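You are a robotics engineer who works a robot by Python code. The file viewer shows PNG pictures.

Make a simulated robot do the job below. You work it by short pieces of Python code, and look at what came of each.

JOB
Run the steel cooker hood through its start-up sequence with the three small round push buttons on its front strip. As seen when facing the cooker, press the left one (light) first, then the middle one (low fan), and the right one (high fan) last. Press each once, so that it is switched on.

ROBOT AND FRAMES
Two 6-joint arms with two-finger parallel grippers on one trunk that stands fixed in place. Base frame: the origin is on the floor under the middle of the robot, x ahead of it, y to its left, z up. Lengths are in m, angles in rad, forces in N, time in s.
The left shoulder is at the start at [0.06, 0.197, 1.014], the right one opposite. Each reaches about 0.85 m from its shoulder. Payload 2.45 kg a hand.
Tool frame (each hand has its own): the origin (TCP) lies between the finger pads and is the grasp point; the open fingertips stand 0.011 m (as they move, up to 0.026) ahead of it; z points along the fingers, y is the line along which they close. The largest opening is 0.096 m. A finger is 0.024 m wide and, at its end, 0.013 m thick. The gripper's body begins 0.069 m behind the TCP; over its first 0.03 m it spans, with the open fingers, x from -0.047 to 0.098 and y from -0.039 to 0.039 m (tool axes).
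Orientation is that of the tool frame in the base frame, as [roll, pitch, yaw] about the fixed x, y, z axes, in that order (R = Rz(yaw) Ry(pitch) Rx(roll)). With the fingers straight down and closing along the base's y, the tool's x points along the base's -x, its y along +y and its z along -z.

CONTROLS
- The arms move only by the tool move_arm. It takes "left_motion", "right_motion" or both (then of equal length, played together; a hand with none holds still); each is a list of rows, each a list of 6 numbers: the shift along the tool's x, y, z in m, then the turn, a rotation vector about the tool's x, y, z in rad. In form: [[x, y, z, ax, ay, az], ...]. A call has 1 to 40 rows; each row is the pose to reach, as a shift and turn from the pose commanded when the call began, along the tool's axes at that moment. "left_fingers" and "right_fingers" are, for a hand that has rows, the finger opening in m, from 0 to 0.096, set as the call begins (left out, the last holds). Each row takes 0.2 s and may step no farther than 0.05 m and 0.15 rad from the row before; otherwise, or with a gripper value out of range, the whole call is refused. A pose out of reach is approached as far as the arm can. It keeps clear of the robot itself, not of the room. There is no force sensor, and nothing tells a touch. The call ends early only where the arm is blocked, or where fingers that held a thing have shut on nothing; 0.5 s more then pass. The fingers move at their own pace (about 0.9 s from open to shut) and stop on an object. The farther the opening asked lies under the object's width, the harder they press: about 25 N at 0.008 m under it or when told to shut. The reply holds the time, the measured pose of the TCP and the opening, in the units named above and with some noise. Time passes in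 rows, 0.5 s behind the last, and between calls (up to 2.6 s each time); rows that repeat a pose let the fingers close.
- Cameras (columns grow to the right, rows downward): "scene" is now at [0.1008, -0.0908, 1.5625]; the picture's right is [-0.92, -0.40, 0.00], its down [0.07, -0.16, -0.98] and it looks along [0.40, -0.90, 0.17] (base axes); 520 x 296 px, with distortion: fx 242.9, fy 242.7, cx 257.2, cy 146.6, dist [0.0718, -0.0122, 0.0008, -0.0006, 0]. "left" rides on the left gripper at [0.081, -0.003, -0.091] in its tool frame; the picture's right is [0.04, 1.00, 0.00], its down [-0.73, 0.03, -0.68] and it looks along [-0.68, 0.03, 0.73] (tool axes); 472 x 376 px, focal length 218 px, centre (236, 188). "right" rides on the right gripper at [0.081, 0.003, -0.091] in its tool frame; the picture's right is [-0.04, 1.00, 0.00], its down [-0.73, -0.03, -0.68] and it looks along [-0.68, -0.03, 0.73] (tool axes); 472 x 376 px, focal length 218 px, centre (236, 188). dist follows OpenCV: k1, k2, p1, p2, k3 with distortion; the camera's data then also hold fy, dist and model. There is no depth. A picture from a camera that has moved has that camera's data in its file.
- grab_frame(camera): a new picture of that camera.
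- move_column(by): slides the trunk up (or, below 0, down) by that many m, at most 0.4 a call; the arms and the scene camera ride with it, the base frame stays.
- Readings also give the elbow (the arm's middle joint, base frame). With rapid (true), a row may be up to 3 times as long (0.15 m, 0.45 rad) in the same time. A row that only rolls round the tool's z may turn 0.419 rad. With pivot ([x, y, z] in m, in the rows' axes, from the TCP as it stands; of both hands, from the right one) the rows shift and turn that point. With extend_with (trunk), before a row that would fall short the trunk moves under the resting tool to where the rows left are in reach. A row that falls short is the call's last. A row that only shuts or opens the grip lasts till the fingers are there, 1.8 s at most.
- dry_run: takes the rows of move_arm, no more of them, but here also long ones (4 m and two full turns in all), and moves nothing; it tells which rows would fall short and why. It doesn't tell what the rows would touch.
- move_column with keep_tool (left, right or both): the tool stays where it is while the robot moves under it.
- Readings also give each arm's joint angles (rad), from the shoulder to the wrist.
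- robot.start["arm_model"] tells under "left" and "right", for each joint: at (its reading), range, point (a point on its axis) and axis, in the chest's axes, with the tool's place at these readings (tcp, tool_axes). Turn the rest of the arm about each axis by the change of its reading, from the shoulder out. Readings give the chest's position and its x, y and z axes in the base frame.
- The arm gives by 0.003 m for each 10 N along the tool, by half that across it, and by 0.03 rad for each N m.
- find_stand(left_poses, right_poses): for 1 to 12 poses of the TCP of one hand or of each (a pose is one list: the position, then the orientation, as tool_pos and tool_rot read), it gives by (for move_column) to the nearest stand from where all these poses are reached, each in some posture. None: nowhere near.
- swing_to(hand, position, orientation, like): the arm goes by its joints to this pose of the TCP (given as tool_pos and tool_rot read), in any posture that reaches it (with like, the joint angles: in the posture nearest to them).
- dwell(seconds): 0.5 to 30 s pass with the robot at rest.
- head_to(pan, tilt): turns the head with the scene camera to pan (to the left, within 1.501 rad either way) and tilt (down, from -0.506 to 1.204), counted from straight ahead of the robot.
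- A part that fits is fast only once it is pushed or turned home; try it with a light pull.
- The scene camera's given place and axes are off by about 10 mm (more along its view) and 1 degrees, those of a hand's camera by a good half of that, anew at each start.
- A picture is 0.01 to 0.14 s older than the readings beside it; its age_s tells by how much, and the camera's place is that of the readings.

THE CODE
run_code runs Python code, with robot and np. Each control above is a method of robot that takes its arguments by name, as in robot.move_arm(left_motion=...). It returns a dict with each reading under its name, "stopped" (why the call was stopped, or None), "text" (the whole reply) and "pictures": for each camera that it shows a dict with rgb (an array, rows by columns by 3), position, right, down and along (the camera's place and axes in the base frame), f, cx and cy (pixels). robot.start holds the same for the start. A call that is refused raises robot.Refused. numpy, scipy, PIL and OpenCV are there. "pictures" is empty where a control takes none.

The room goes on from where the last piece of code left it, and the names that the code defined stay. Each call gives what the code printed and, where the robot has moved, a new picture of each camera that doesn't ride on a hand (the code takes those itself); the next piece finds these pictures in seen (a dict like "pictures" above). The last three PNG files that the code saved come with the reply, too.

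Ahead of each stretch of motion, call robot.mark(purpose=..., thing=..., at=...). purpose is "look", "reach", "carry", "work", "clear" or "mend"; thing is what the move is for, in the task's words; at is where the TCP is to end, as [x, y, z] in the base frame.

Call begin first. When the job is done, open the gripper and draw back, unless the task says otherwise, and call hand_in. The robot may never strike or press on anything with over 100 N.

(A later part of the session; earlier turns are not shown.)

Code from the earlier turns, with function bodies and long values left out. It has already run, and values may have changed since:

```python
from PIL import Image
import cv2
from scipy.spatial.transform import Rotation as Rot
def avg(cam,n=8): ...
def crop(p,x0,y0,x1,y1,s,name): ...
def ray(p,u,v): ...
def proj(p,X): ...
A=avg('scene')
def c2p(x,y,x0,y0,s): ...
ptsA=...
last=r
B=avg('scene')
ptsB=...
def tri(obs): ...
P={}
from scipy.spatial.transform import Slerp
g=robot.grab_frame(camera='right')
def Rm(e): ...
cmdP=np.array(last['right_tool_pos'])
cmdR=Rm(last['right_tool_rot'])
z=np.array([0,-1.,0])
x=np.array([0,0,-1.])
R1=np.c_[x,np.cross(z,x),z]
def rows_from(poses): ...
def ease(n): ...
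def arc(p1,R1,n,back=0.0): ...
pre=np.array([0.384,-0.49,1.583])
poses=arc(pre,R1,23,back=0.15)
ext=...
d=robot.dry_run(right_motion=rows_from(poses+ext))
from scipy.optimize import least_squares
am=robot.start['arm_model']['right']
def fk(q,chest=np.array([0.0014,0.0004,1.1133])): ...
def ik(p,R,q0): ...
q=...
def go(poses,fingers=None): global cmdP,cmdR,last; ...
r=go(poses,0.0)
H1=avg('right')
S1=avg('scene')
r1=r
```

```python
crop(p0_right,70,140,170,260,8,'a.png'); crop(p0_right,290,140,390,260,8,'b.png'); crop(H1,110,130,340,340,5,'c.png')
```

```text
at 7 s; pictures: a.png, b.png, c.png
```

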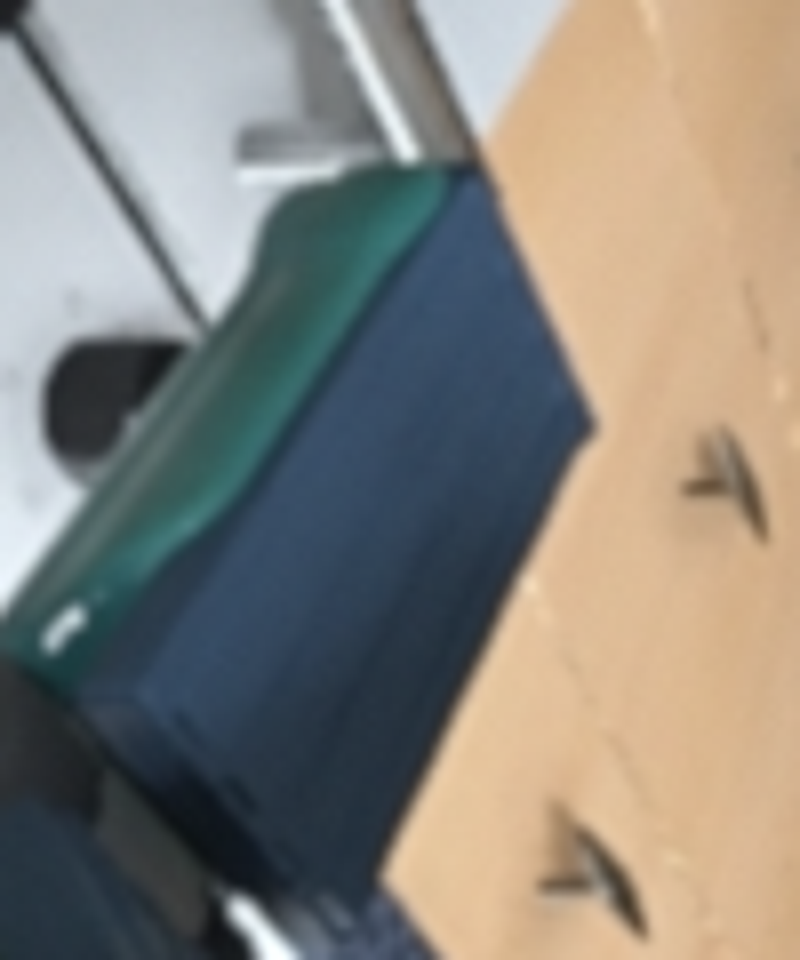

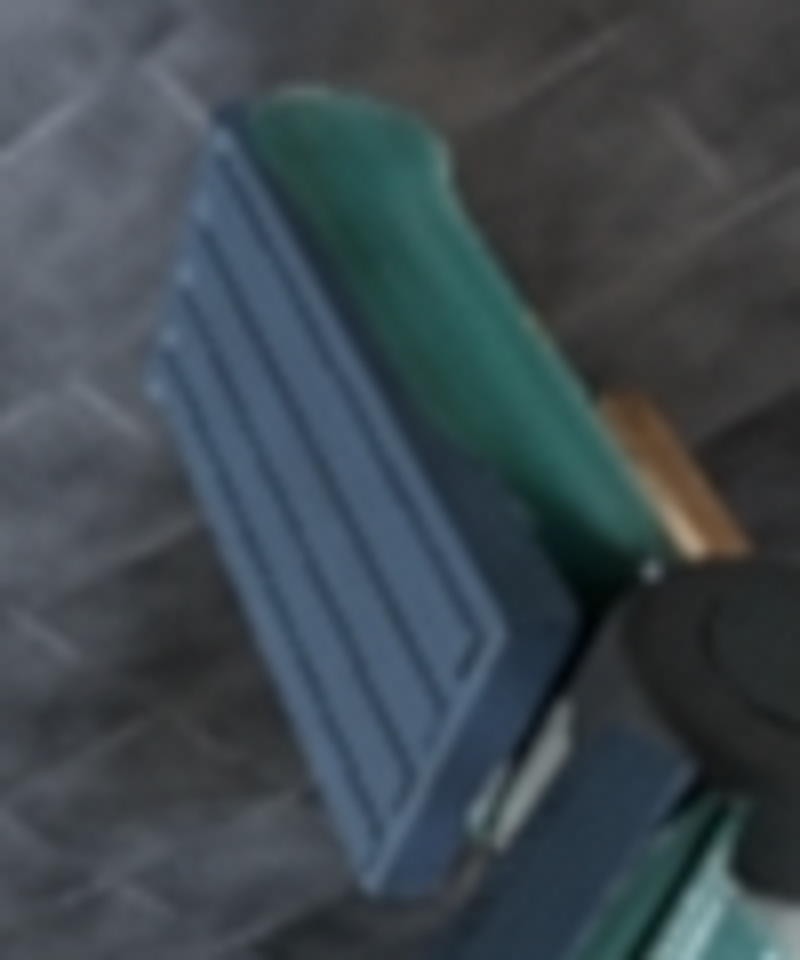

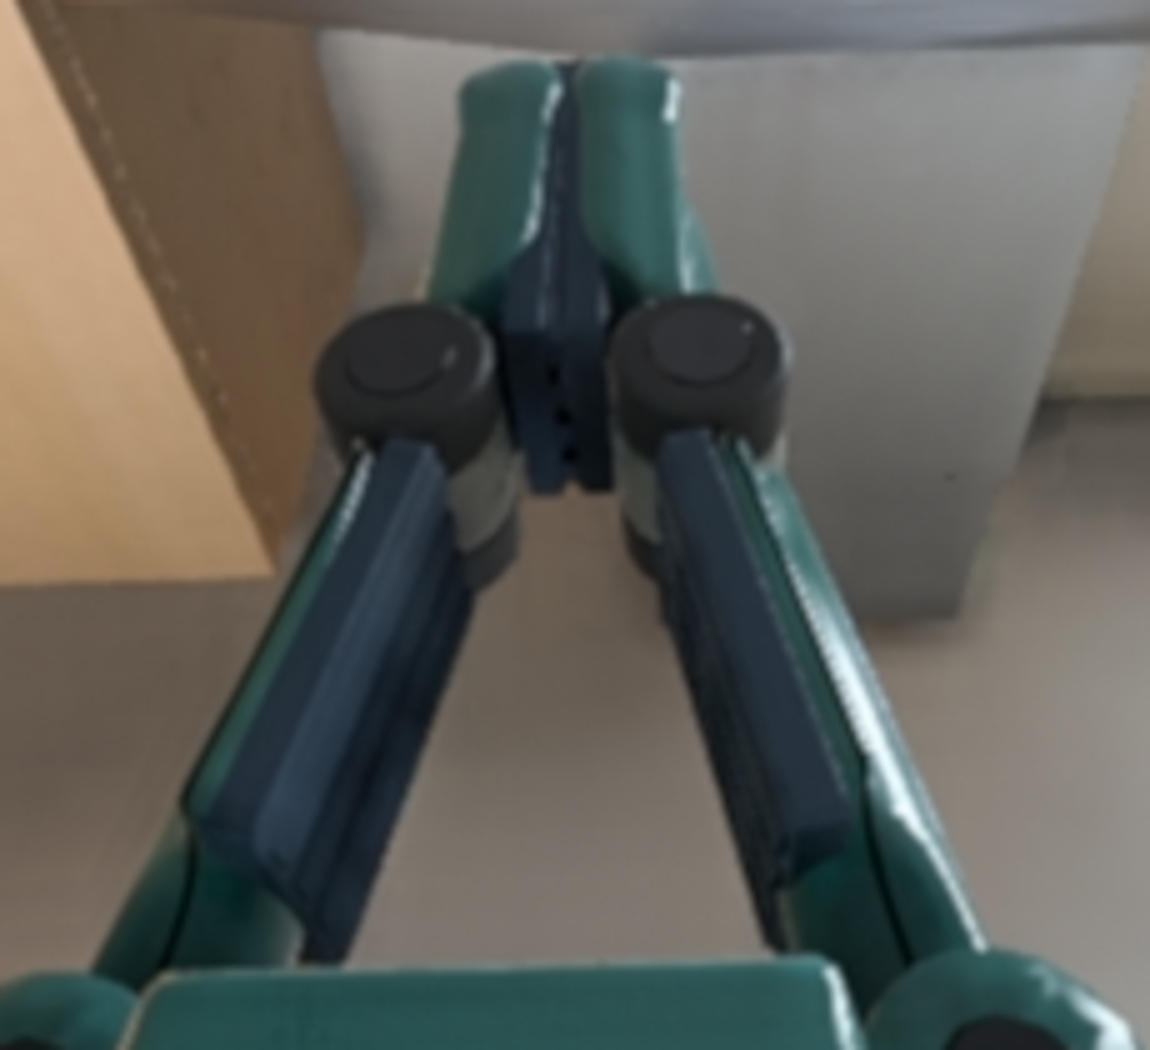

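```python
def toolpose(r): return np.array(r['right_tool_pos']),Rm(r['right_tool_rot'])
tp,tR=toolpose(r1)
CT=dict(H1); CT.pop('rgb'); CT['position']=tR.T@(H1['position']-tp)
for k in ['right','down','along']: CT[k]=tR.T@H1[k]
print(CT)
def adj(p,e):
    C=np.c_[p['right'],p['down'],p['along']]; q={k:v for k,v in p.items() if k!='rgb'}
    q['position']=p['position']+C@e[:3]; C=C@Rot.from_rotvec(e[3:]).as_matrix()
    q['right'],q['down'],q['along']=C.T; return q
ptsH1={'L':c2p(835,200,120,70,8),'M':c2p(415,217,120,70,8),'R':c2p(123,228,120,70,8),'BR':c2p(122,155,20,55,8),'TR':c2p(354,548,20,55,8)}
views=[('s',A,ptsA),('s',B,ptsB),('h',H1,ptsH1)]
names=['x0','y0','yaw','zb','zt','w','dep','bL','bM','bR','bz','bp','hw','zo','zc','pl']
init=np.array([0.21,-0.62,0,1.56,1.607,0.6,0.49,0.17,0.12,0.085,1.583,0.001,0.011,0.011,0.0255,0.04])
sig=np.array([1,1,.1,1,1,1,1,1,1,1,1,0.001,0.001,0.0007,0.001,1])
def model(m):
    m=dict(zip(names,m)); ex=np.array([np.cos(m['yaw']),np.sin(m['yaw']),0]); n=np.array([-ex[1],ex[0],0])
    f=lambda a,b,z: np.array([m['x0'],m['y0'],z])+a*ex+b*n
    return {'L':f(m['bL'],m['bp'],m['bz']),'M':f(m['bM'],m['bp'],m['bz']),'R':f(m['bR'],m['bp'],m['bz']),
     'TR':f(0,0,m['zt']),'BR':f(0,0,m['zb']),'TL':f(m['w'],0,m['zt']),'BL':f(m['w'],0,m['zb']),'TRb':f(0,-m['dep'],m['zt']),'BRb':f(0,-m['dep'],m['zb'])},m
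tipS=[(S1,r1,c2p(364,218,185,205,11),c2p(362,362,185,205,11))]
def res(v,show=False):
    eh,es=v[:6],v[6:12]; W,m=model(v[12:28]); ev=v[28:].reshape(-1,6); out=[]
    out+=list(eh/np.r_[[0.005]*3,[0.009]*3]); out+=list(es/np.r_[.009,.009,.015,[0.015]*3]); out+=list((v[12:28]-init)/sig)
    for (t,p,pts),e in zip(views,ev):
        out+=list(e/np.r_[[0.0005]*3,[0.001]*3])
        q=adj(adj(p,e),eh if t=='h' else es)
        for k,uv in pts.items():
            if k in W:
                d=proj(q,W[k])-uv; out+=list(d/(1.0 if k.endswith('b') else 0.4))
                if show: print(t,k,d.round(2),end='; ')
    q=adj(CT,eh); hw=m['hw']
    G=[([hw,-.048,m['zo']],c2p(484,168,70,140,8)),([-hw,-.048,m['zo']],c2p(598,428,70,140,8)),
       ([hw,.048,m['zo']],c2p(220,106,290,140,8)),([-hw,.048,m['zo']],c2p(146,385,290,140,8)),
       ([hw,.048,m['zo']-m['pl']],c2p(505,630,290,140,8)),([-hw,.048,m['zo']-m['pl']],c2p(368,895,290,140,8)),([hw,-.048,m['zo']-m['pl']],c2p(140,695,70,140,8)),
       ([hw,0,m['zc']],c2p(828,578,120,70,8)),([hw,0,m['zc']-m['pl']],c2p(553,330,110,130,5)),([-hw,0,m['zc']-m['pl']],c2p(572,493,110,130,5))]
    for X,uv in G:
        d=proj(q,X)-uv; out+=list(d/0.7)
        if show: print('g',d.round(2),end='; ')
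    for S,r,top,bot in tipS:
        tp,tR=toolpose(r); q=adj(S,es)
        for sx,uv in [(-1,top),(1,bot)]:
            d=proj(q,tp+tR@np.array([sx*0.012,-0.0125,m['zc']-0.001]))-uv; out+=list(d/0.8)
            if show: print('tip',d.round(2),end='; ')
    return np.array(out)
def solve():
    global sol,W,mm
    s=least_squares(res,np.r_[np.zeros(12),init,np.zeros(6*len(views))],x_scale=0.01); sol=s.x
    sd=np.sqrt(np.diag(np.linalg.inv(s.jac.T@s.jac))); res(sol,True)
    print('\ncost',s.cost,'eh',sol[:6].round(4),'es',sol[6:12].round(4))
    W,mm=model(sol[12:28]); print({k:(round(a,4),round(b,4)) for k,a,b in zip(names,sol[12:28].tolist(),sd[12:28].tolist())})
    for k in 'LMR': print(k,W[k].round(4))
solve()
```

```text
{'position': array([ 0.08378964,  0.00246928, -0.09241201]), 'right': array([-0.03814479,  0.99926846,  0.00197272]), 'down': array([-0.73348782, -0.02663896, -0.67906926]), 'along': array([-0.67868369, -0.02738684,  0.73399015]), 'f': 218.0, 'cx': 236.0, 'cy': 188.0, 'age_s': 0.033}
s L [ 0.17 -0.01]; s M [-0.18 -0.23]; s R [ 0.07 -0.18]; s TR [-0.21  0.18]; s BR [0.26 0.12]; s TL [ 0.08 -0.05]; s BL [-0.22  0.07]; s TRb [-0.11  0.35]; s BRb [ 0.56 -0.34]; s L [-0.   -0.06]; s M [ 0.02 -0.02]; s R [ 0.17 -0.06]; s TR [-0.19  0.22]; s BR [0.04 0.01]; s TL [ 0.21 -0.24]; s BL [-0.07  0.31]; s TRb [-0.55  0.16]; s BRb [-0.24 -0.3 ]; h L [0.06 0.03]; h M [-0.06 -0.13]; h R [ 0.09 -0.15]; h BR [-0.05  0.19]; h TR [0.01 0.09]; g [-0.87 -0.49]; g [-0.92 -0.59]; g [0.3  0.23]; g [ 1.15 -1.01]; g [-0.87 -0.16]; g [-0.59  1.24]; g [0.95 0.34]; g [0.46 0.17]; g [ 0.15 -0.8 ]; g [0.32 0.69]; tip [-0.1  -0.09]; tip [-0.2  -0.18]; 
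cost 21.968033897633582 eh [0.0059 0.0009 0.0142 0.016  0.0114 0.0081] es [ 0.0047  0.001  -0.0051  0.0017 -0.0028  0.013 ]
{'x0': (0.2109, 0.0018), 'y0': (-0.6253, 0.0022), 'yaw': (0.0008, 0.0092), 'zb': (1.5592, 0.0009), 'zt': (1.606, 0.0012), 'w': (0.5928, 0.0068), 'dep': (0.4951, 0.0288), 'bL': (0.169, 0.0017), 'bM': (0.1185, 0.0012), 'bR': (0.0835, 0.001), 'bz': (1.5826, 0.001), 'bp': (0.002, 0.0008), 'hw': (0.0114, 0.0002), 'zo': (0.0108, 0.0006), 'zc': (0.0254, 0.0006), 'pl': (0.0428, 0.0004)}
L [ 0.3798 -0.6232  1.5826]
M [ 0.3294 -0.6232  1.5826]
R [ 0.2944 -0.6233  1.5826]
at 7 s; pictures: none, as the robot has not moved
```

```python
print({k:v['position'] for k,v in r1['pictures'].items()}, robot.grab_frame(camera='right')['pictures']['right']['position'])
t=np.array([0.380,-0.555,1.583])
robot.mark(purpose='reach',thing='left push button (light) of the cooker hood',at=list(t))
r2=go(arc(t,R1,5))
H2=avg('right'); S2=avg('scene')
print({k:v['position'] for k,v in r2['pictures'].items()},H2['position'],S2['position'])
for k in W: print(k,proj(adj(H2,sol[:6]),W[k]).round(1))
crop(H2,90,85,260,175,7,'a.png'); crop(H2,0,0,472,376,2,'b.png'); crop(S2,185,205,285,255,11,'c.png')
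```

```text
{} [ 0.3856 -0.3989  1.5002]
stopped None t 9.0 cmd [ 0.38  -0.555  1.583] meas [0.3778, -0.5546, 1.5852] rot err [ 0.0007  0.0016 -0.0014] gap 0.0 [-0.11, 0.145, 0.0, 0.941, -1.93, 1.504, 1.075] [0.001, 0.0004, 1.1133]
{} [ 0.3794 -0.4636  1.5034] [ 0.1005 -0.0907  1.6623]
L [229.9 120.7]
M [160.5 123.4]
R [112.7 125.2]
TR [ 23.9 155.1]
BR [-23.9  96. ]
TL [781.  127.4]
BL [902.6  58.1]
TRb [165.   45.5]
BRb [160.   22.1]
at 9 s; pictures: scene, a.png, b.png, c.png
```

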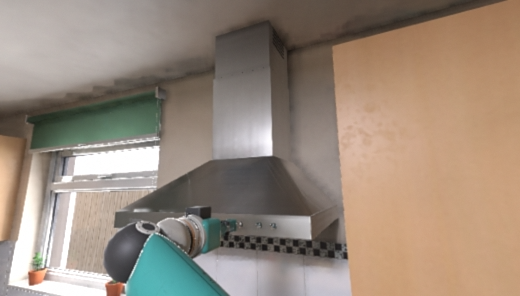

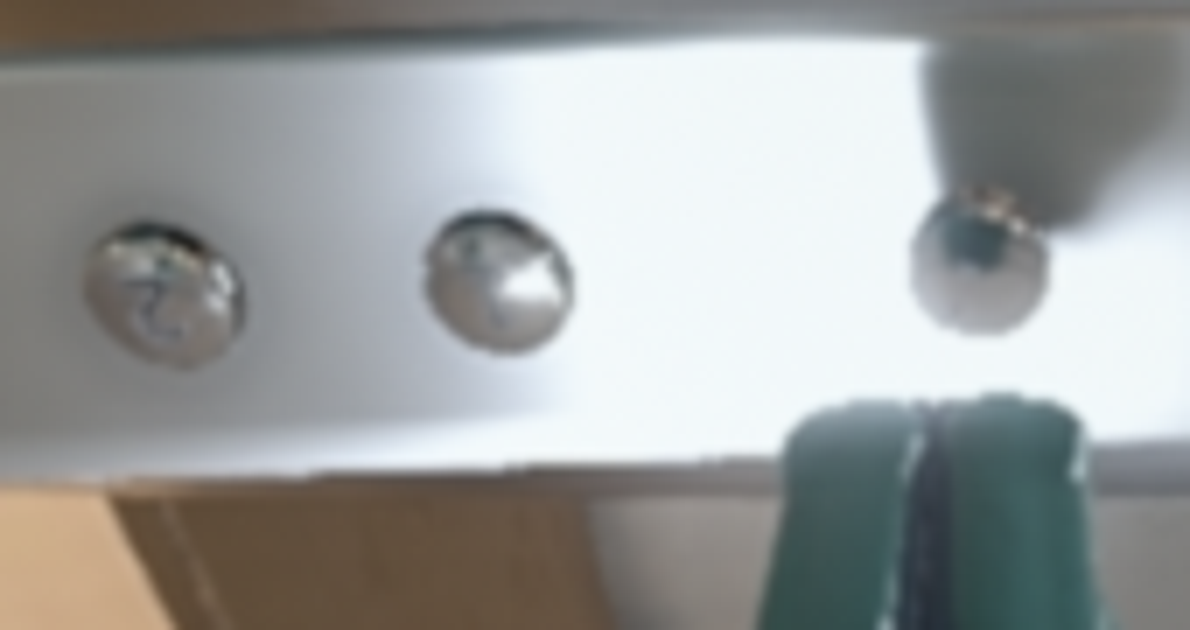

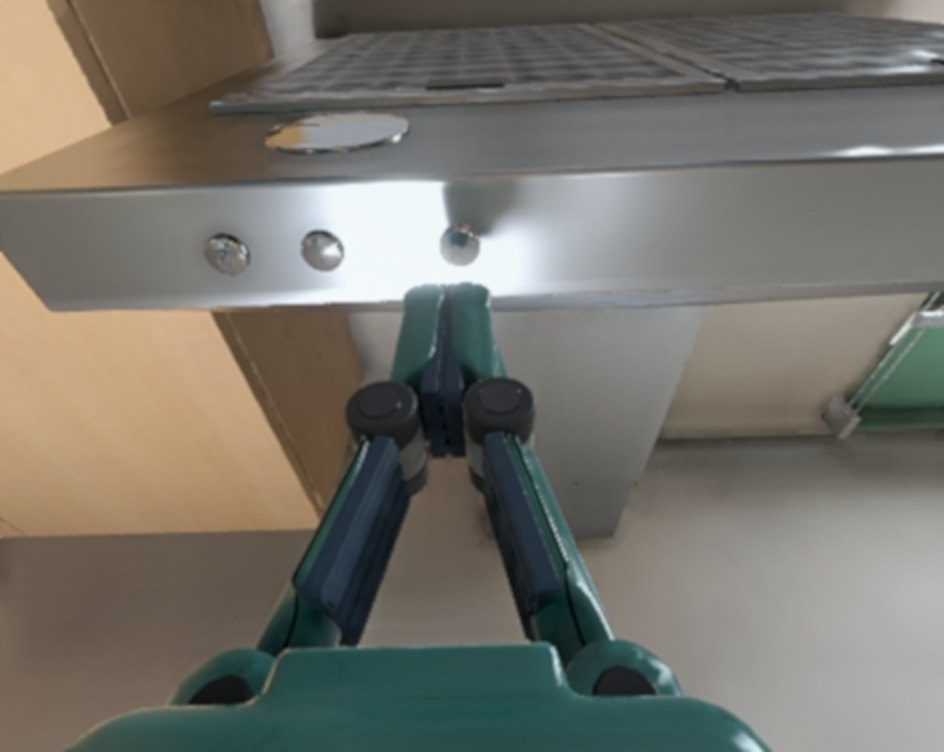

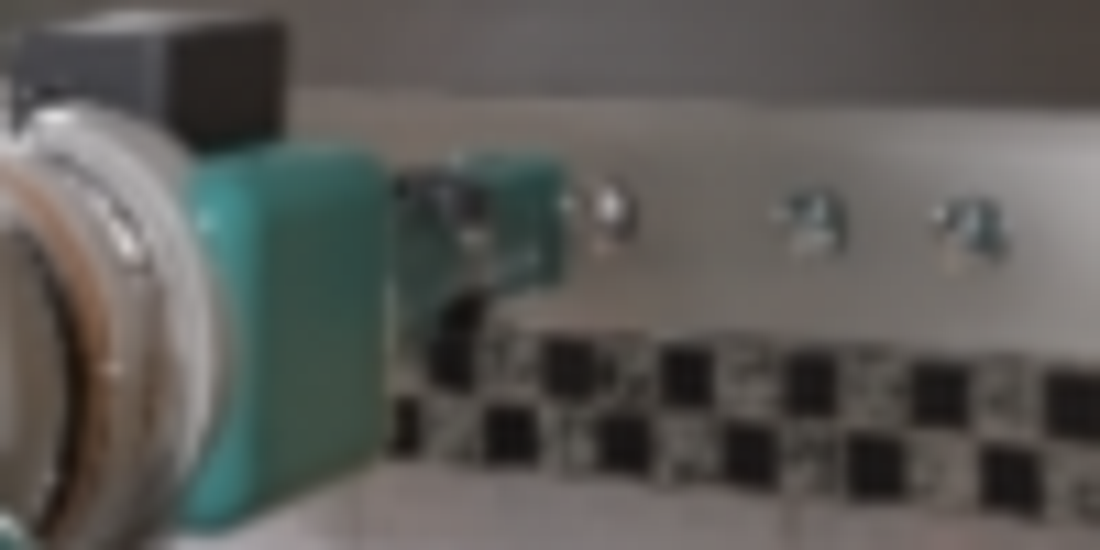

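```python
CT['position']=np.array([0.081,0.003,-0.091])
ptsH2={'L':c2p(980,261,90,85,7),'M':c2p(499,281,90,85,7),'R':c2p(164,295,90,85,7),'TR':(24.5,155.3)}
views.append(('h',H2,ptsH2)); tipS.append((S2,r2,c2p(562,163,185,205,11),c2p(560,283,185,205,11)))
_res=res
def res(v,show=False):
    o=_res(v,show); i=28
    for t,p,pts in views:
        if t=='h': o[i:i+3]*=0.5; o[i+3:i+6]*=0.7
        i+=6+2*len([k for k in pts if k!='cab'])
    return o
solve()
print(sol[28:].reshape(-1,6).round(4))
def cam(i):
    t,p,_=views[i]; return adj(adj(p,sol[28:].reshape(-1,6)[i]),sol[:6] if t=='h' else sol[6:12])
def rect(img,q,y,x0=0.40,x1=0.275,z0=1.612,z1=1.553,s=10000):
    xs=np.arange(x0,x1,-1/s); zs=np.arange(z0,z1,-1/s); X,Z=np.meshgrid(xs,zs)
    d=np.stack([X,np.full_like(X,y),Z],-1)-q['position']
    c=np.stack([d@q['right'],d@q['down'],d@q['along']],-1)
    u=q['f']*c[...,0]/c[...,2]+q['cx']; v=q['f']*c[...,1]/c[...,2]+q['cy']
    return cv2.remap(np.clip(img,0,255).astype(np.uint8),u.astype(np.float32),v.astype(np.float32),cv2.INTER_CUBIC)
Image.fromarray(rect(H1['rgb'],cam(2),mm['y0'])).save('a.png');Image.fromarray(rect(H2['rgb'],cam(3),mm['y0'])).save('b.png')
print(cam(2)['position'],cam(3)['position'])
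```

```text
s L [ 0.14 -0.03]; s M [-0.22 -0.25]; s R [ 0.09 -0.2 ]; s TR [-0.17  0.27]; s BR [0.3  0.17]; s TL [0.05 0.03]; s BL [-0.22  0.09]; s TRb [-0.1  0.1]; s BRb [ 0.57 -0.54]; s L [-0.02 -0.08]; s M [-0.02 -0.04]; s R [ 0.19 -0.07]; s TR [-0.17  0.31]; s BR [0.07 0.04]; s TL [ 0.2 -0.2]; s BL [-0.04  0.28]; s TRb [-0.55  0.07]; s BRb [-0.24 -0.34]; h L [-0.    0.09]; h M [ 0.01 -0.04]; h R [ 0.04 -0.02]; h BR [-0.03  0.18]; h TR [ 0.01 -0.14]; h L [0.04 0.07]; h M [-0.08 -0.1 ]; h R [ 0.05 -0.24]; h TR [0.03 0.3 ]; g [-1.04 -0.55]; g [-1.01 -0.63]; g [0.44 0.21]; g [ 1.19 -1.01]; g [-0.86 -0.1 ]; g [-0.69  1.18]; g [1.   0.35]; g [0.45 0.09]; g [ 0.18 -0.75]; g [0.34 0.68]; tip [-0.09 -0.66]; tip [-0.18 -0.8 ]; tip [-0.18  0.02]; tip [-0.06  0.65]; 
cost 23.355261873176683 eh [ 0.0052 -0.0006  0.0114  0.0129  0.0119  0.0079] es [ 0.0041  0.0009 -0.0064  0.0001 -0.0011  0.0135]
{'x0': (0.21, 0.0016), 'y0': (-0.6246, 0.0018), 'yaw': (-0.0023, 0.0074), 'zb': (1.5579, 0.0008), 'zt': (1.6046, 0.001), 'w': (0.5948, 0.0065), 'dep': (0.4888, 0.0274), 'bL': (0.1692, 0.0015), 'bM': (0.1188, 0.0011), 'bR': (0.0836, 0.0009), 'bz': (1.5813, 0.0008), 'bp': (0.0023, 0.0007), 'hw': (0.0114, 0.0002), 'zo': (0.0109, 0.0006), 'zc': (0.0254, 0.0006), 'pl': (0.0426, 0.0004)}
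L [ 0.3793 -0.6227  1.5813]
M [ 0.3288 -0.6226  1.5813]
R [ 0.2936 -0.6225  1.5813]
[[ 0.      0.     -0.0001 -0.0001 -0.     -0.    ]
 [ 0.0001  0.0001  0.     -0.0003  0.0002 -0.    ]
 [ 0.0002  0.0006  0.0005 -0.0003  0.0002 -0.0001]
 [ 0.0003  0.     -0.0001 -0.0001  0.0002 -0.0003]]
[ 0.39065625 -0.40764133  1.50843181] [ 0.38458677 -0.47229647  1.51085265]
at 9 s; pictures: a.png, b.png
```

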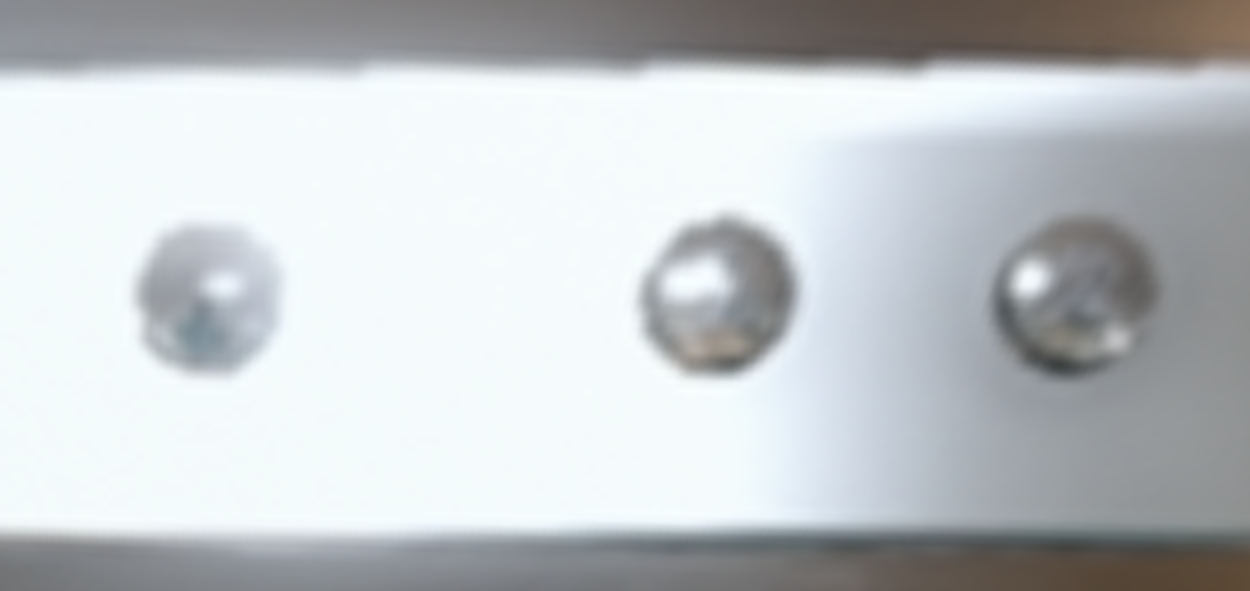

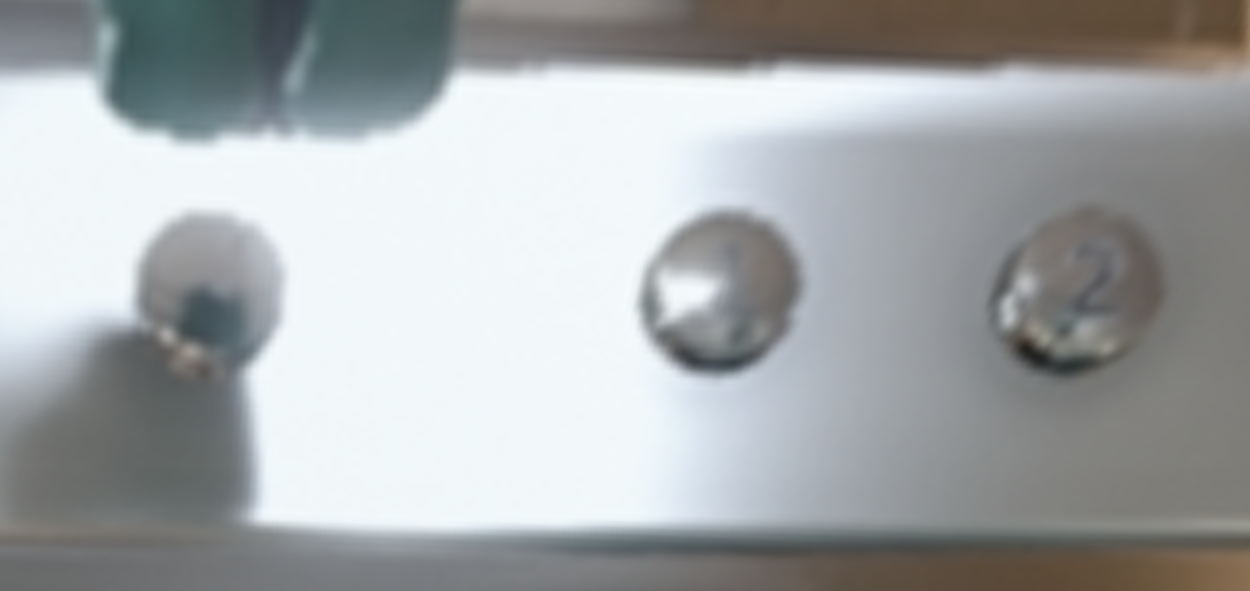

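```python
bx={'L':0.3815,'M':0.331,'R':0.2958}; bz=1.5802
robot.mark(purpose='work',thing='left push button (light) of the cooker hood',at=[bx['L'],-0.602,bz])
pts=[[0.3805,-0.563,1.582],[0.3812,-0.575,1.5808],[bx['L'],-0.585,bz],[bx['L'],-0.591,bz],[bx['L'],-0.595,bz],[bx['L'],-0.599,bz],[bx['L'],-0.602,bz]]
r3=go([(np.array(p),R1) for p in pts])
H3=avg('right'); S3=avg('scene')
print(H3['position']+np.array([-0.003,-0.091,0.081]))
for k in W: print(k,proj(adj(H3,sol[:6]),W[k]).round(1))
crop(H3,70,100,260,200,6,'a.png'); crop(H3,0,0,472,376,2,'b.png'); crop(S3,195,200,295,250,11,'c.png')
```

```text
stopped None t 10.8 cmd [ 0.3815 -0.602   1.5802] meas [0.3795, -0.5917, 1.5812] rot err [ 0.0051  0.0045 -0.0014] gap 0.0 [0.019, 0.18, 0.0, 0.841, -1.859, 1.381, 1.049] [-0.0003, 0.0029, 1.1116]
[ 0.3788 -0.5925  1.5816]
L [225.5 155. ]
M [143.1 157.8]
R [ 85.9 159.8]
TR [-15.1 189.8]
BR [-82.6 127.5]
TL [865.5 160.3]
BL [1034.3   86.3]
TRb [159.3  51. ]
BRb [153.7  26.5]
at 11 s; pictures: scene, a.png, b.png, c.png
```

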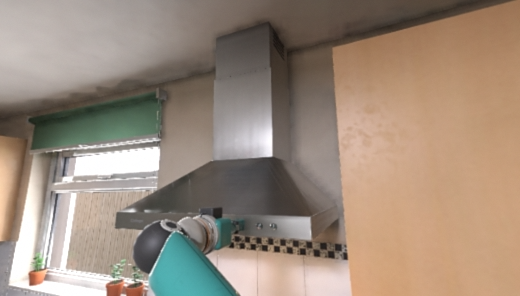

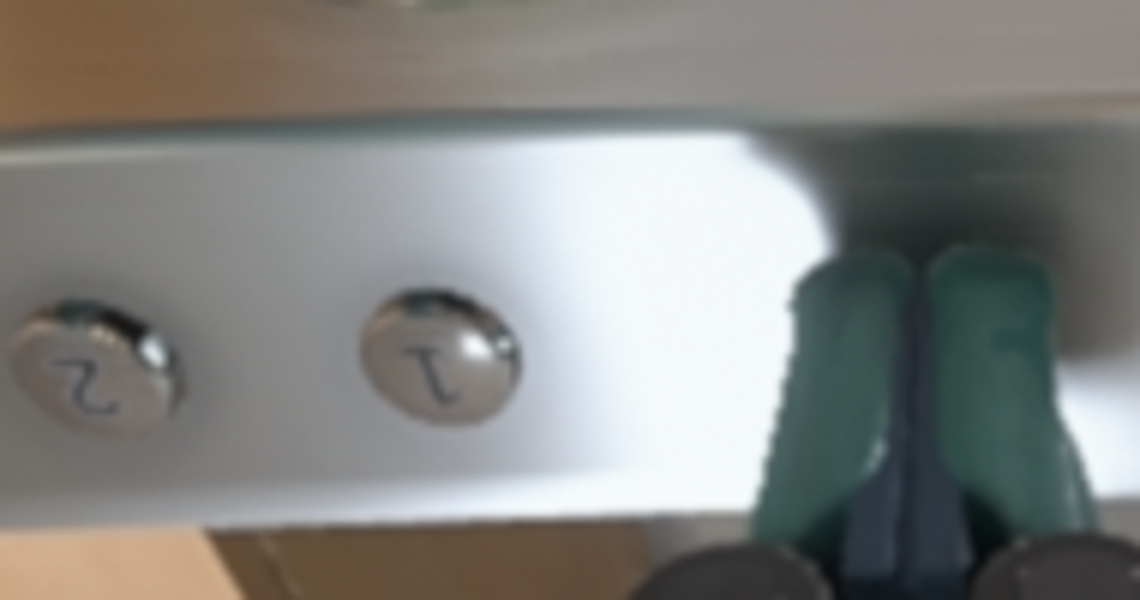

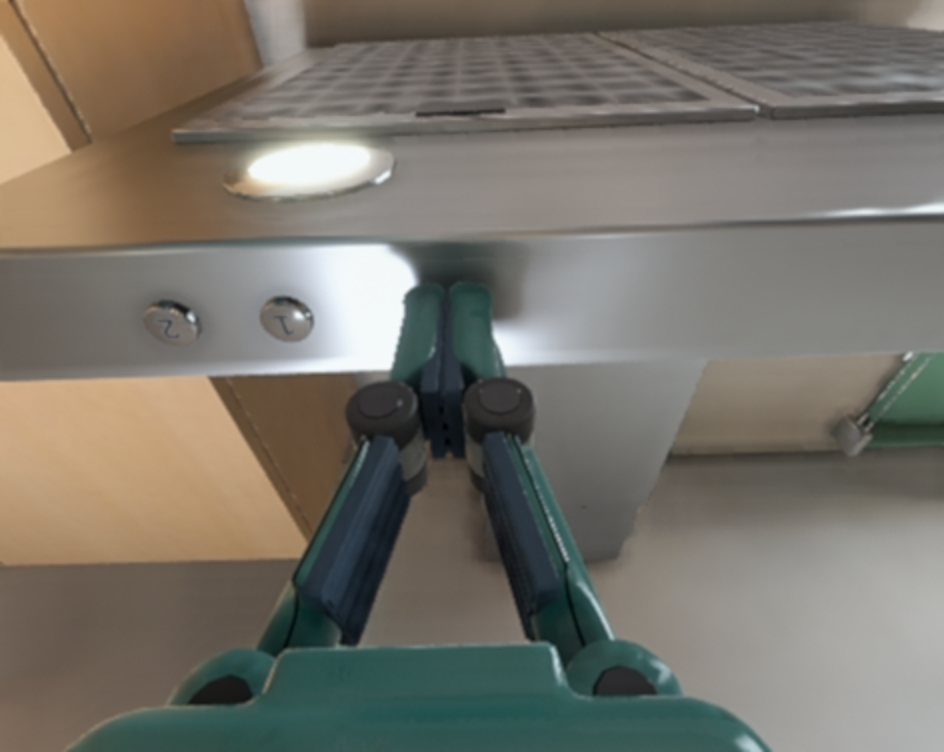

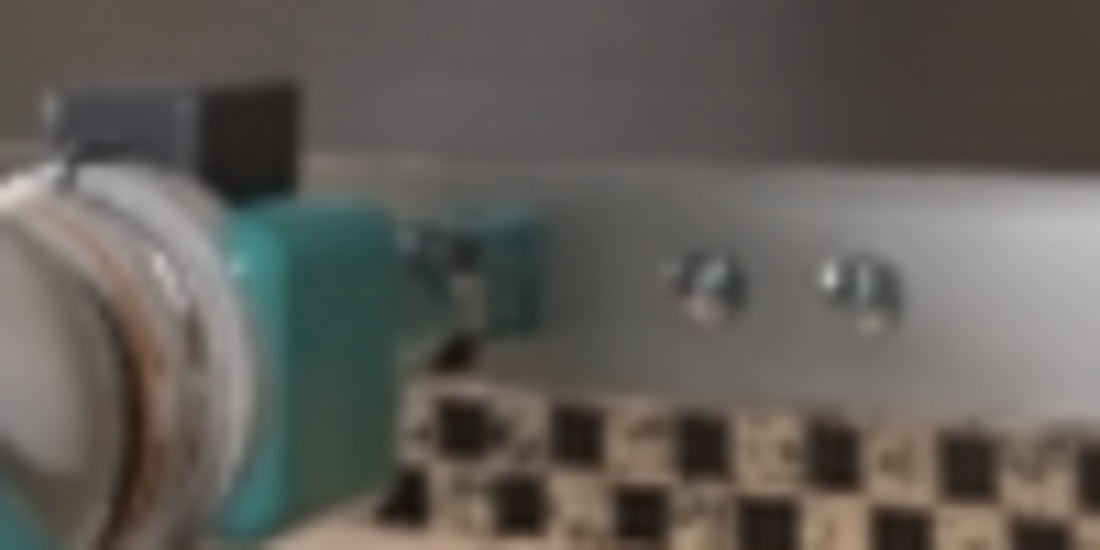

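```python
def hop(a,b):
    xs=[0,0,0.08,0.35,0.7,0.93,1]; ys=[-0.594,-0.583,-0.573,-0.568,-0.567,-0.569,-0.572]
    return [(np.array([bx[a]+(bx[b]-bx[a])*s,y,bz]),R1) for s,y in zip(xs,ys)]
robot.mark(purpose='reach',thing='middle push button (low fan) of the cooker hood',at=[bx['M'],-0.572,bz])
r4=go(hop('L','M'))
H4=avg('right'); S4=avg('scene')
print(H4['position']+np.array([-0.003,-0.091,0.081]))
for k in 'LMR': print(k,proj(adj(H4,sol[:6]),W[k]).round(1))
print('tip axis',[proj(adj(CT,sol[:6]),[0,0,zz]).round(1) for zz in (0.0254,0.05)])
crop(H4,140,100,330,190,6,'a.png'); crop(H4,0,0,472,376,2,'b.png')
Image.fromarray(rect(H4['rgb'],adj(H4,sol[:6]),mm['y0'])).save('c.png')
```

```text
stopped None t 12.6 cmd [ 0.331  -0.572   1.5802] meas [0.3286, -0.5711, 1.5818] rot err [ 0.0008  0.0027 -0.0004] gap 0.0 [-0.063, -0.019, 0.0, 1.133, -1.913, 1.475, 1.115] [0.0017, 0.0006, 1.1126]
[ 0.3286 -0.5733  1.5817]
L [301.1 135.4]
M [225.9 138.3]
R [173.9 140.4]
tip axis [array([224.9, 158.9]), array([225.9, 138.2])]
at 13 s; pictures: scene, a.png, b.png, c.png
```

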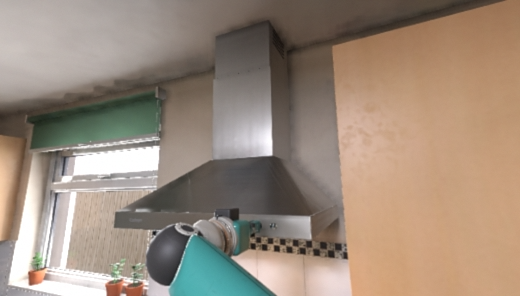

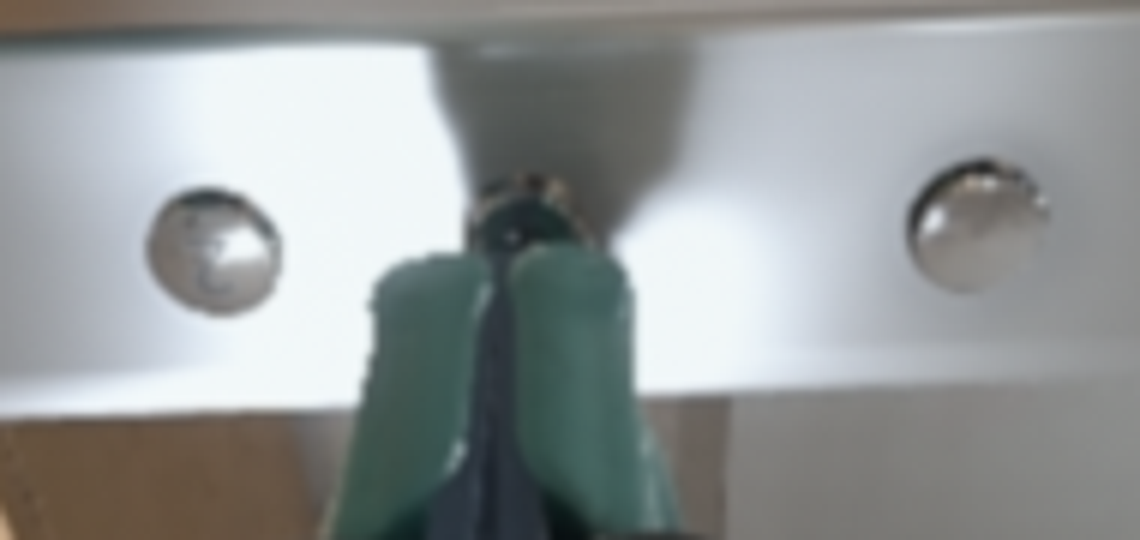

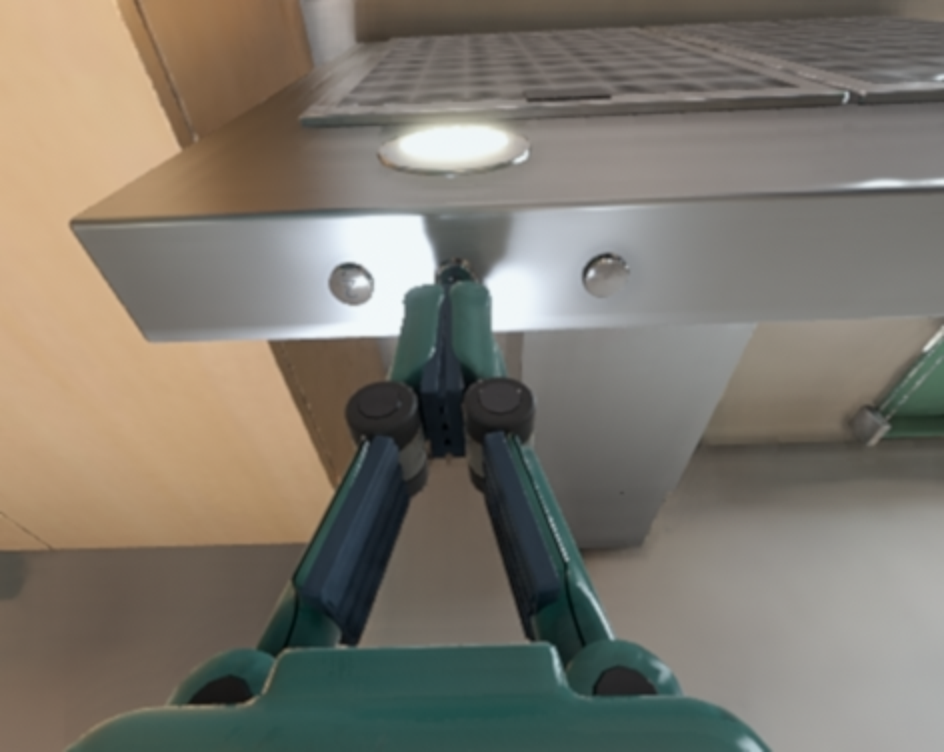

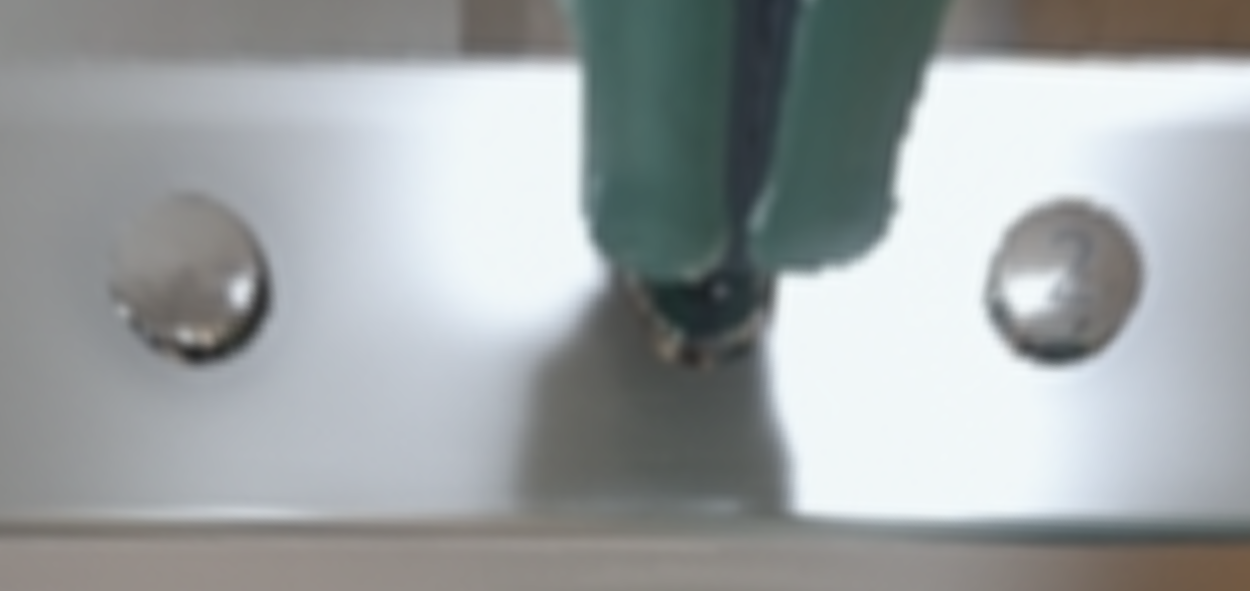

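```python
bx['M']=0.3315; bx['R']=0.2963
def press(k): return [(np.array([bx[k],y,bz]),R1) for y in [-0.579,-0.586,-0.591,-0.595,-0.598,-0.601]]
robot.mark(purpose='work',thing='middle push button (low fan) of the cooker hood',at=[bx['M'],-0.601,bz])
r5=go(press('M'))
H5=avg('right'); S5=avg('scene')
print(H5['position']+np.array([-0.003,-0.091,0.081]))
crop(H5,130,100,340,200,5,'a.png'); crop(H5,0,0,472,376,2,'b.png'); crop(H3,130,100,340,200,5,'c.png')
```

```text
stopped None t 14.0 cmd [ 0.3315 -0.601   1.5802] meas [0.3301, -0.5931, 1.5817] rot err [ 0.005   0.0046 -0.0024] gap 0.0 [0.021, 0.002, 0.0, 1.072, -1.866, 1.395, 1.1] [0.0003, 0.0016, 1.1126]
[ 0.3297 -0.5928  1.581 ]
at 14 s; pictures: scene, a.png, b.png, c.png
```

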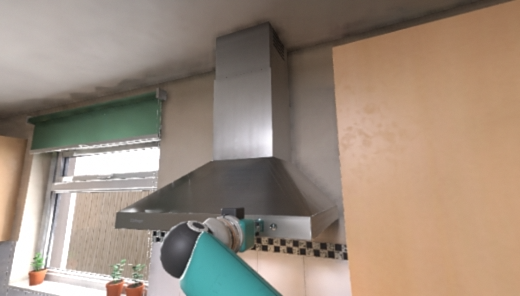

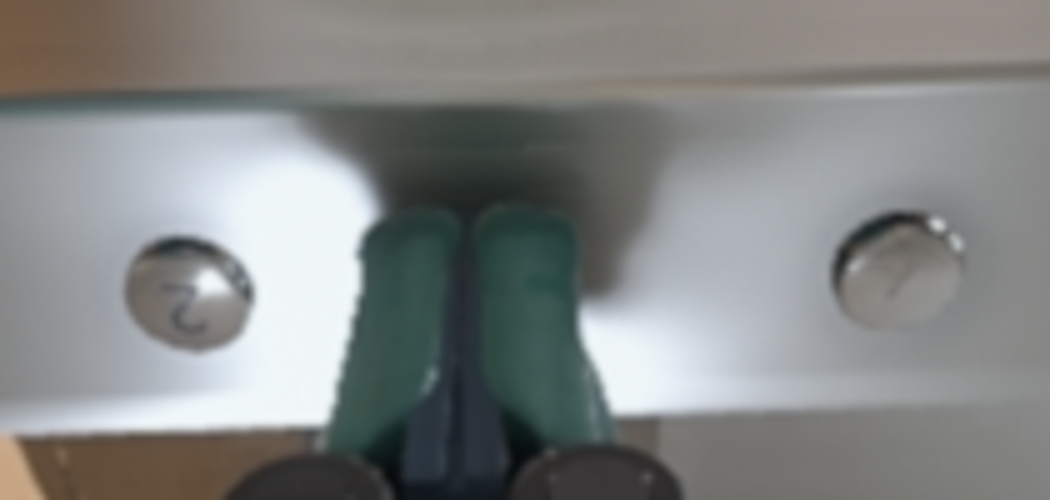

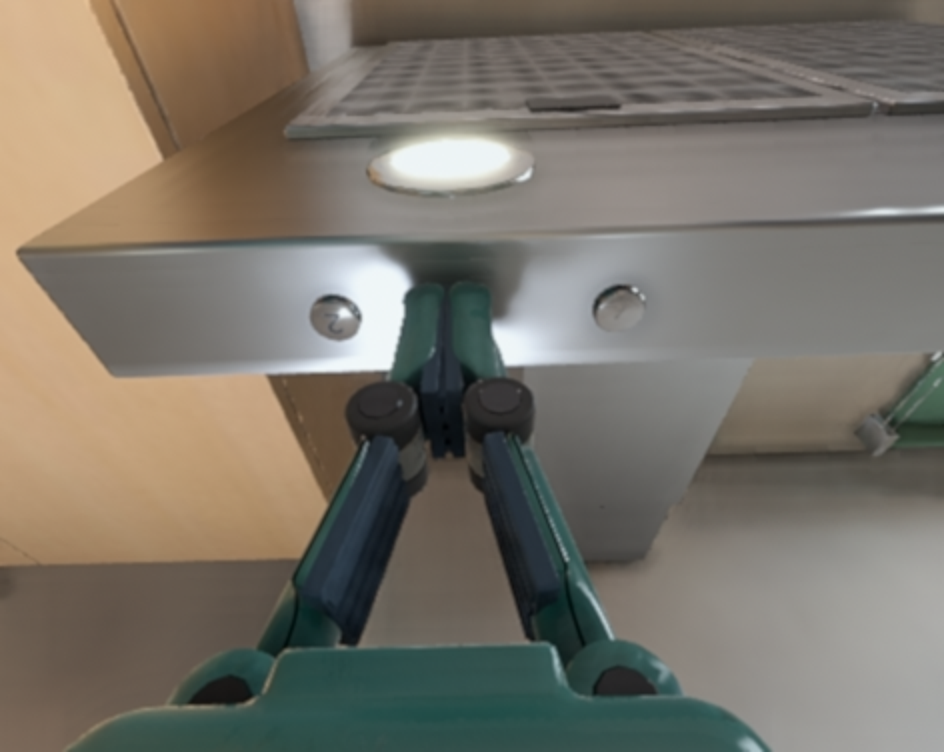

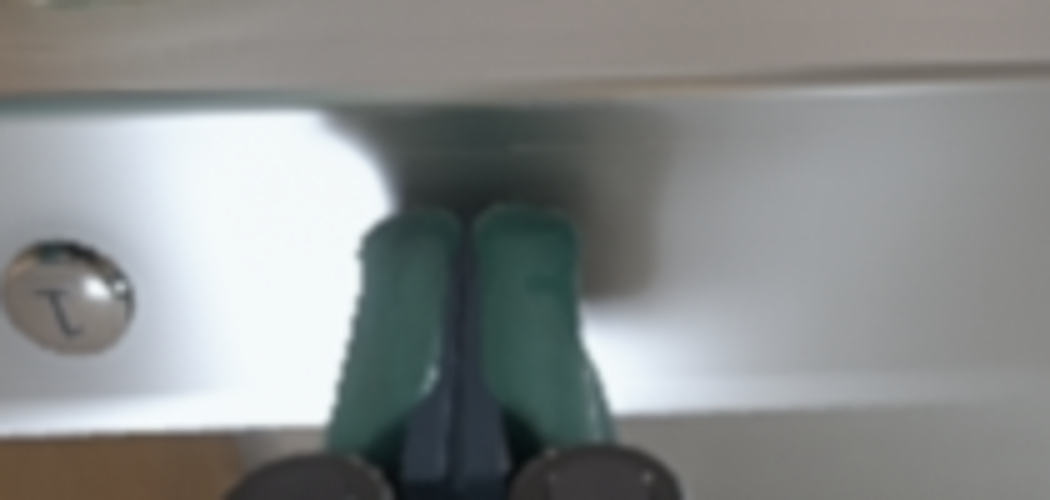

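```python
robot.mark(purpose='work',thing='right push button (high fan) of the cooker hood',at=[bx['R'],-0.601,bz])
r6=go(hop('M','R')+press('R'))
H6=avg('right'); S6=avg('scene')
print(H6['position']+np.array([-0.003,-0.091,0.081]))
crop(H6,130,100,340,200,5,'a.png'); crop(H6,0,0,472,376,2,'b.png'); crop(H6,240,110,400,190,7,'c.png')
```

```text
stopped None t 16.9 cmd [ 0.2963 -0.601   1.5802] meas [0.2935, -0.5926, 1.5829] rot err [ 0.0053  0.0042 -0.0014] gap 0.0 [0.024, -0.108, 0.0, 1.187, -1.866, 1.393, 1.107] [0.0002, 0.0017, 1.1126]
[ 0.2931 -0.5923  1.5817]
at 17 s; pictures: scene, a.png, b.png, c.png
```

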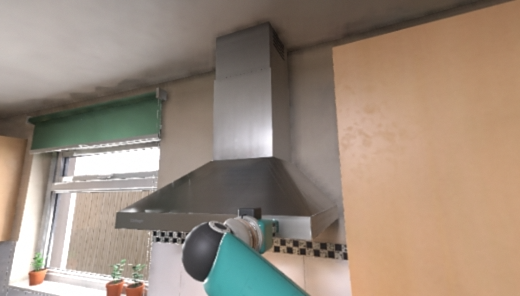

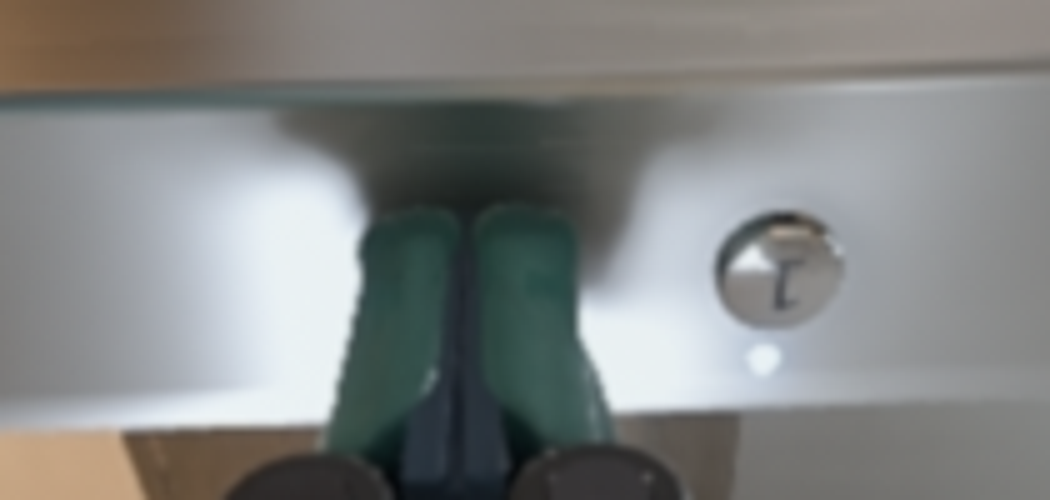

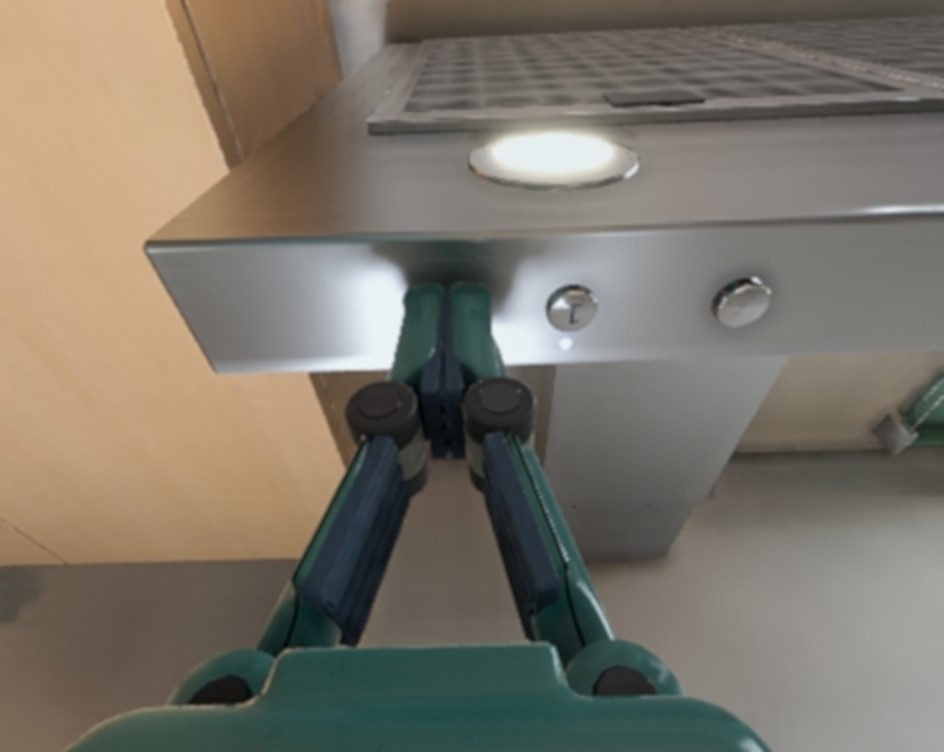

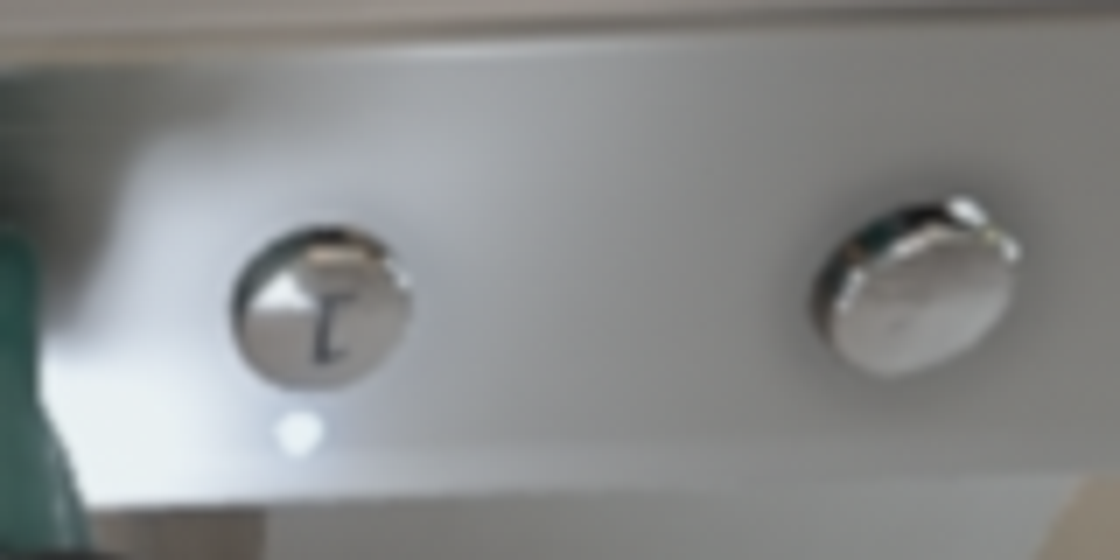

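```python
end=np.array([0.345,-0.47,1.565])
robot.mark(purpose='clear',thing='right push button (high fan) of the cooker hood',at=list(end))
go([(np.array([bx['R'],y,bz]),R1) for y in [-0.594,-0.580,-0.560]])
ps=arc(end,R1,6)
print(robot.dry_run(right_motion=rows_from(ps))['text'])
r7=go(ps,0.096)
H7=avg('right'); S7=avg('scene')
crop(H7,140,55,300,120,7,'a.png'); crop(H7,0,0,472,376,2,'b.png'); crop(S7,220,195,340,245,9,'c.png')
```

```text
stopped None t 18.0 cmd [ 0.2963 -0.56    1.5802] meas [0.2936, -0.5595, 1.5836] rot err [0.0013 0.0036 0.0016] gap 0.0 [-0.124, -0.127, 0.0, 1.255, -1.937, 1.529, 1.11] [0.0001, 0.0009, 1.1118]
every row is in reach
stopped None t 19.7 cmd [ 0.345 -0.47   1.565] meas [0.3438, -0.4703, 1.5663] rot err [ 0.0063 -0.0026 -0.0002] gap 0.0956 [-0.367, 0.003, 0.0, 1.299, -2.012, 1.808, 1.187] [0.0001, 0.0008, 1.1118]
at 20 s; pictures: scene, a.png, b.png, c.png
```

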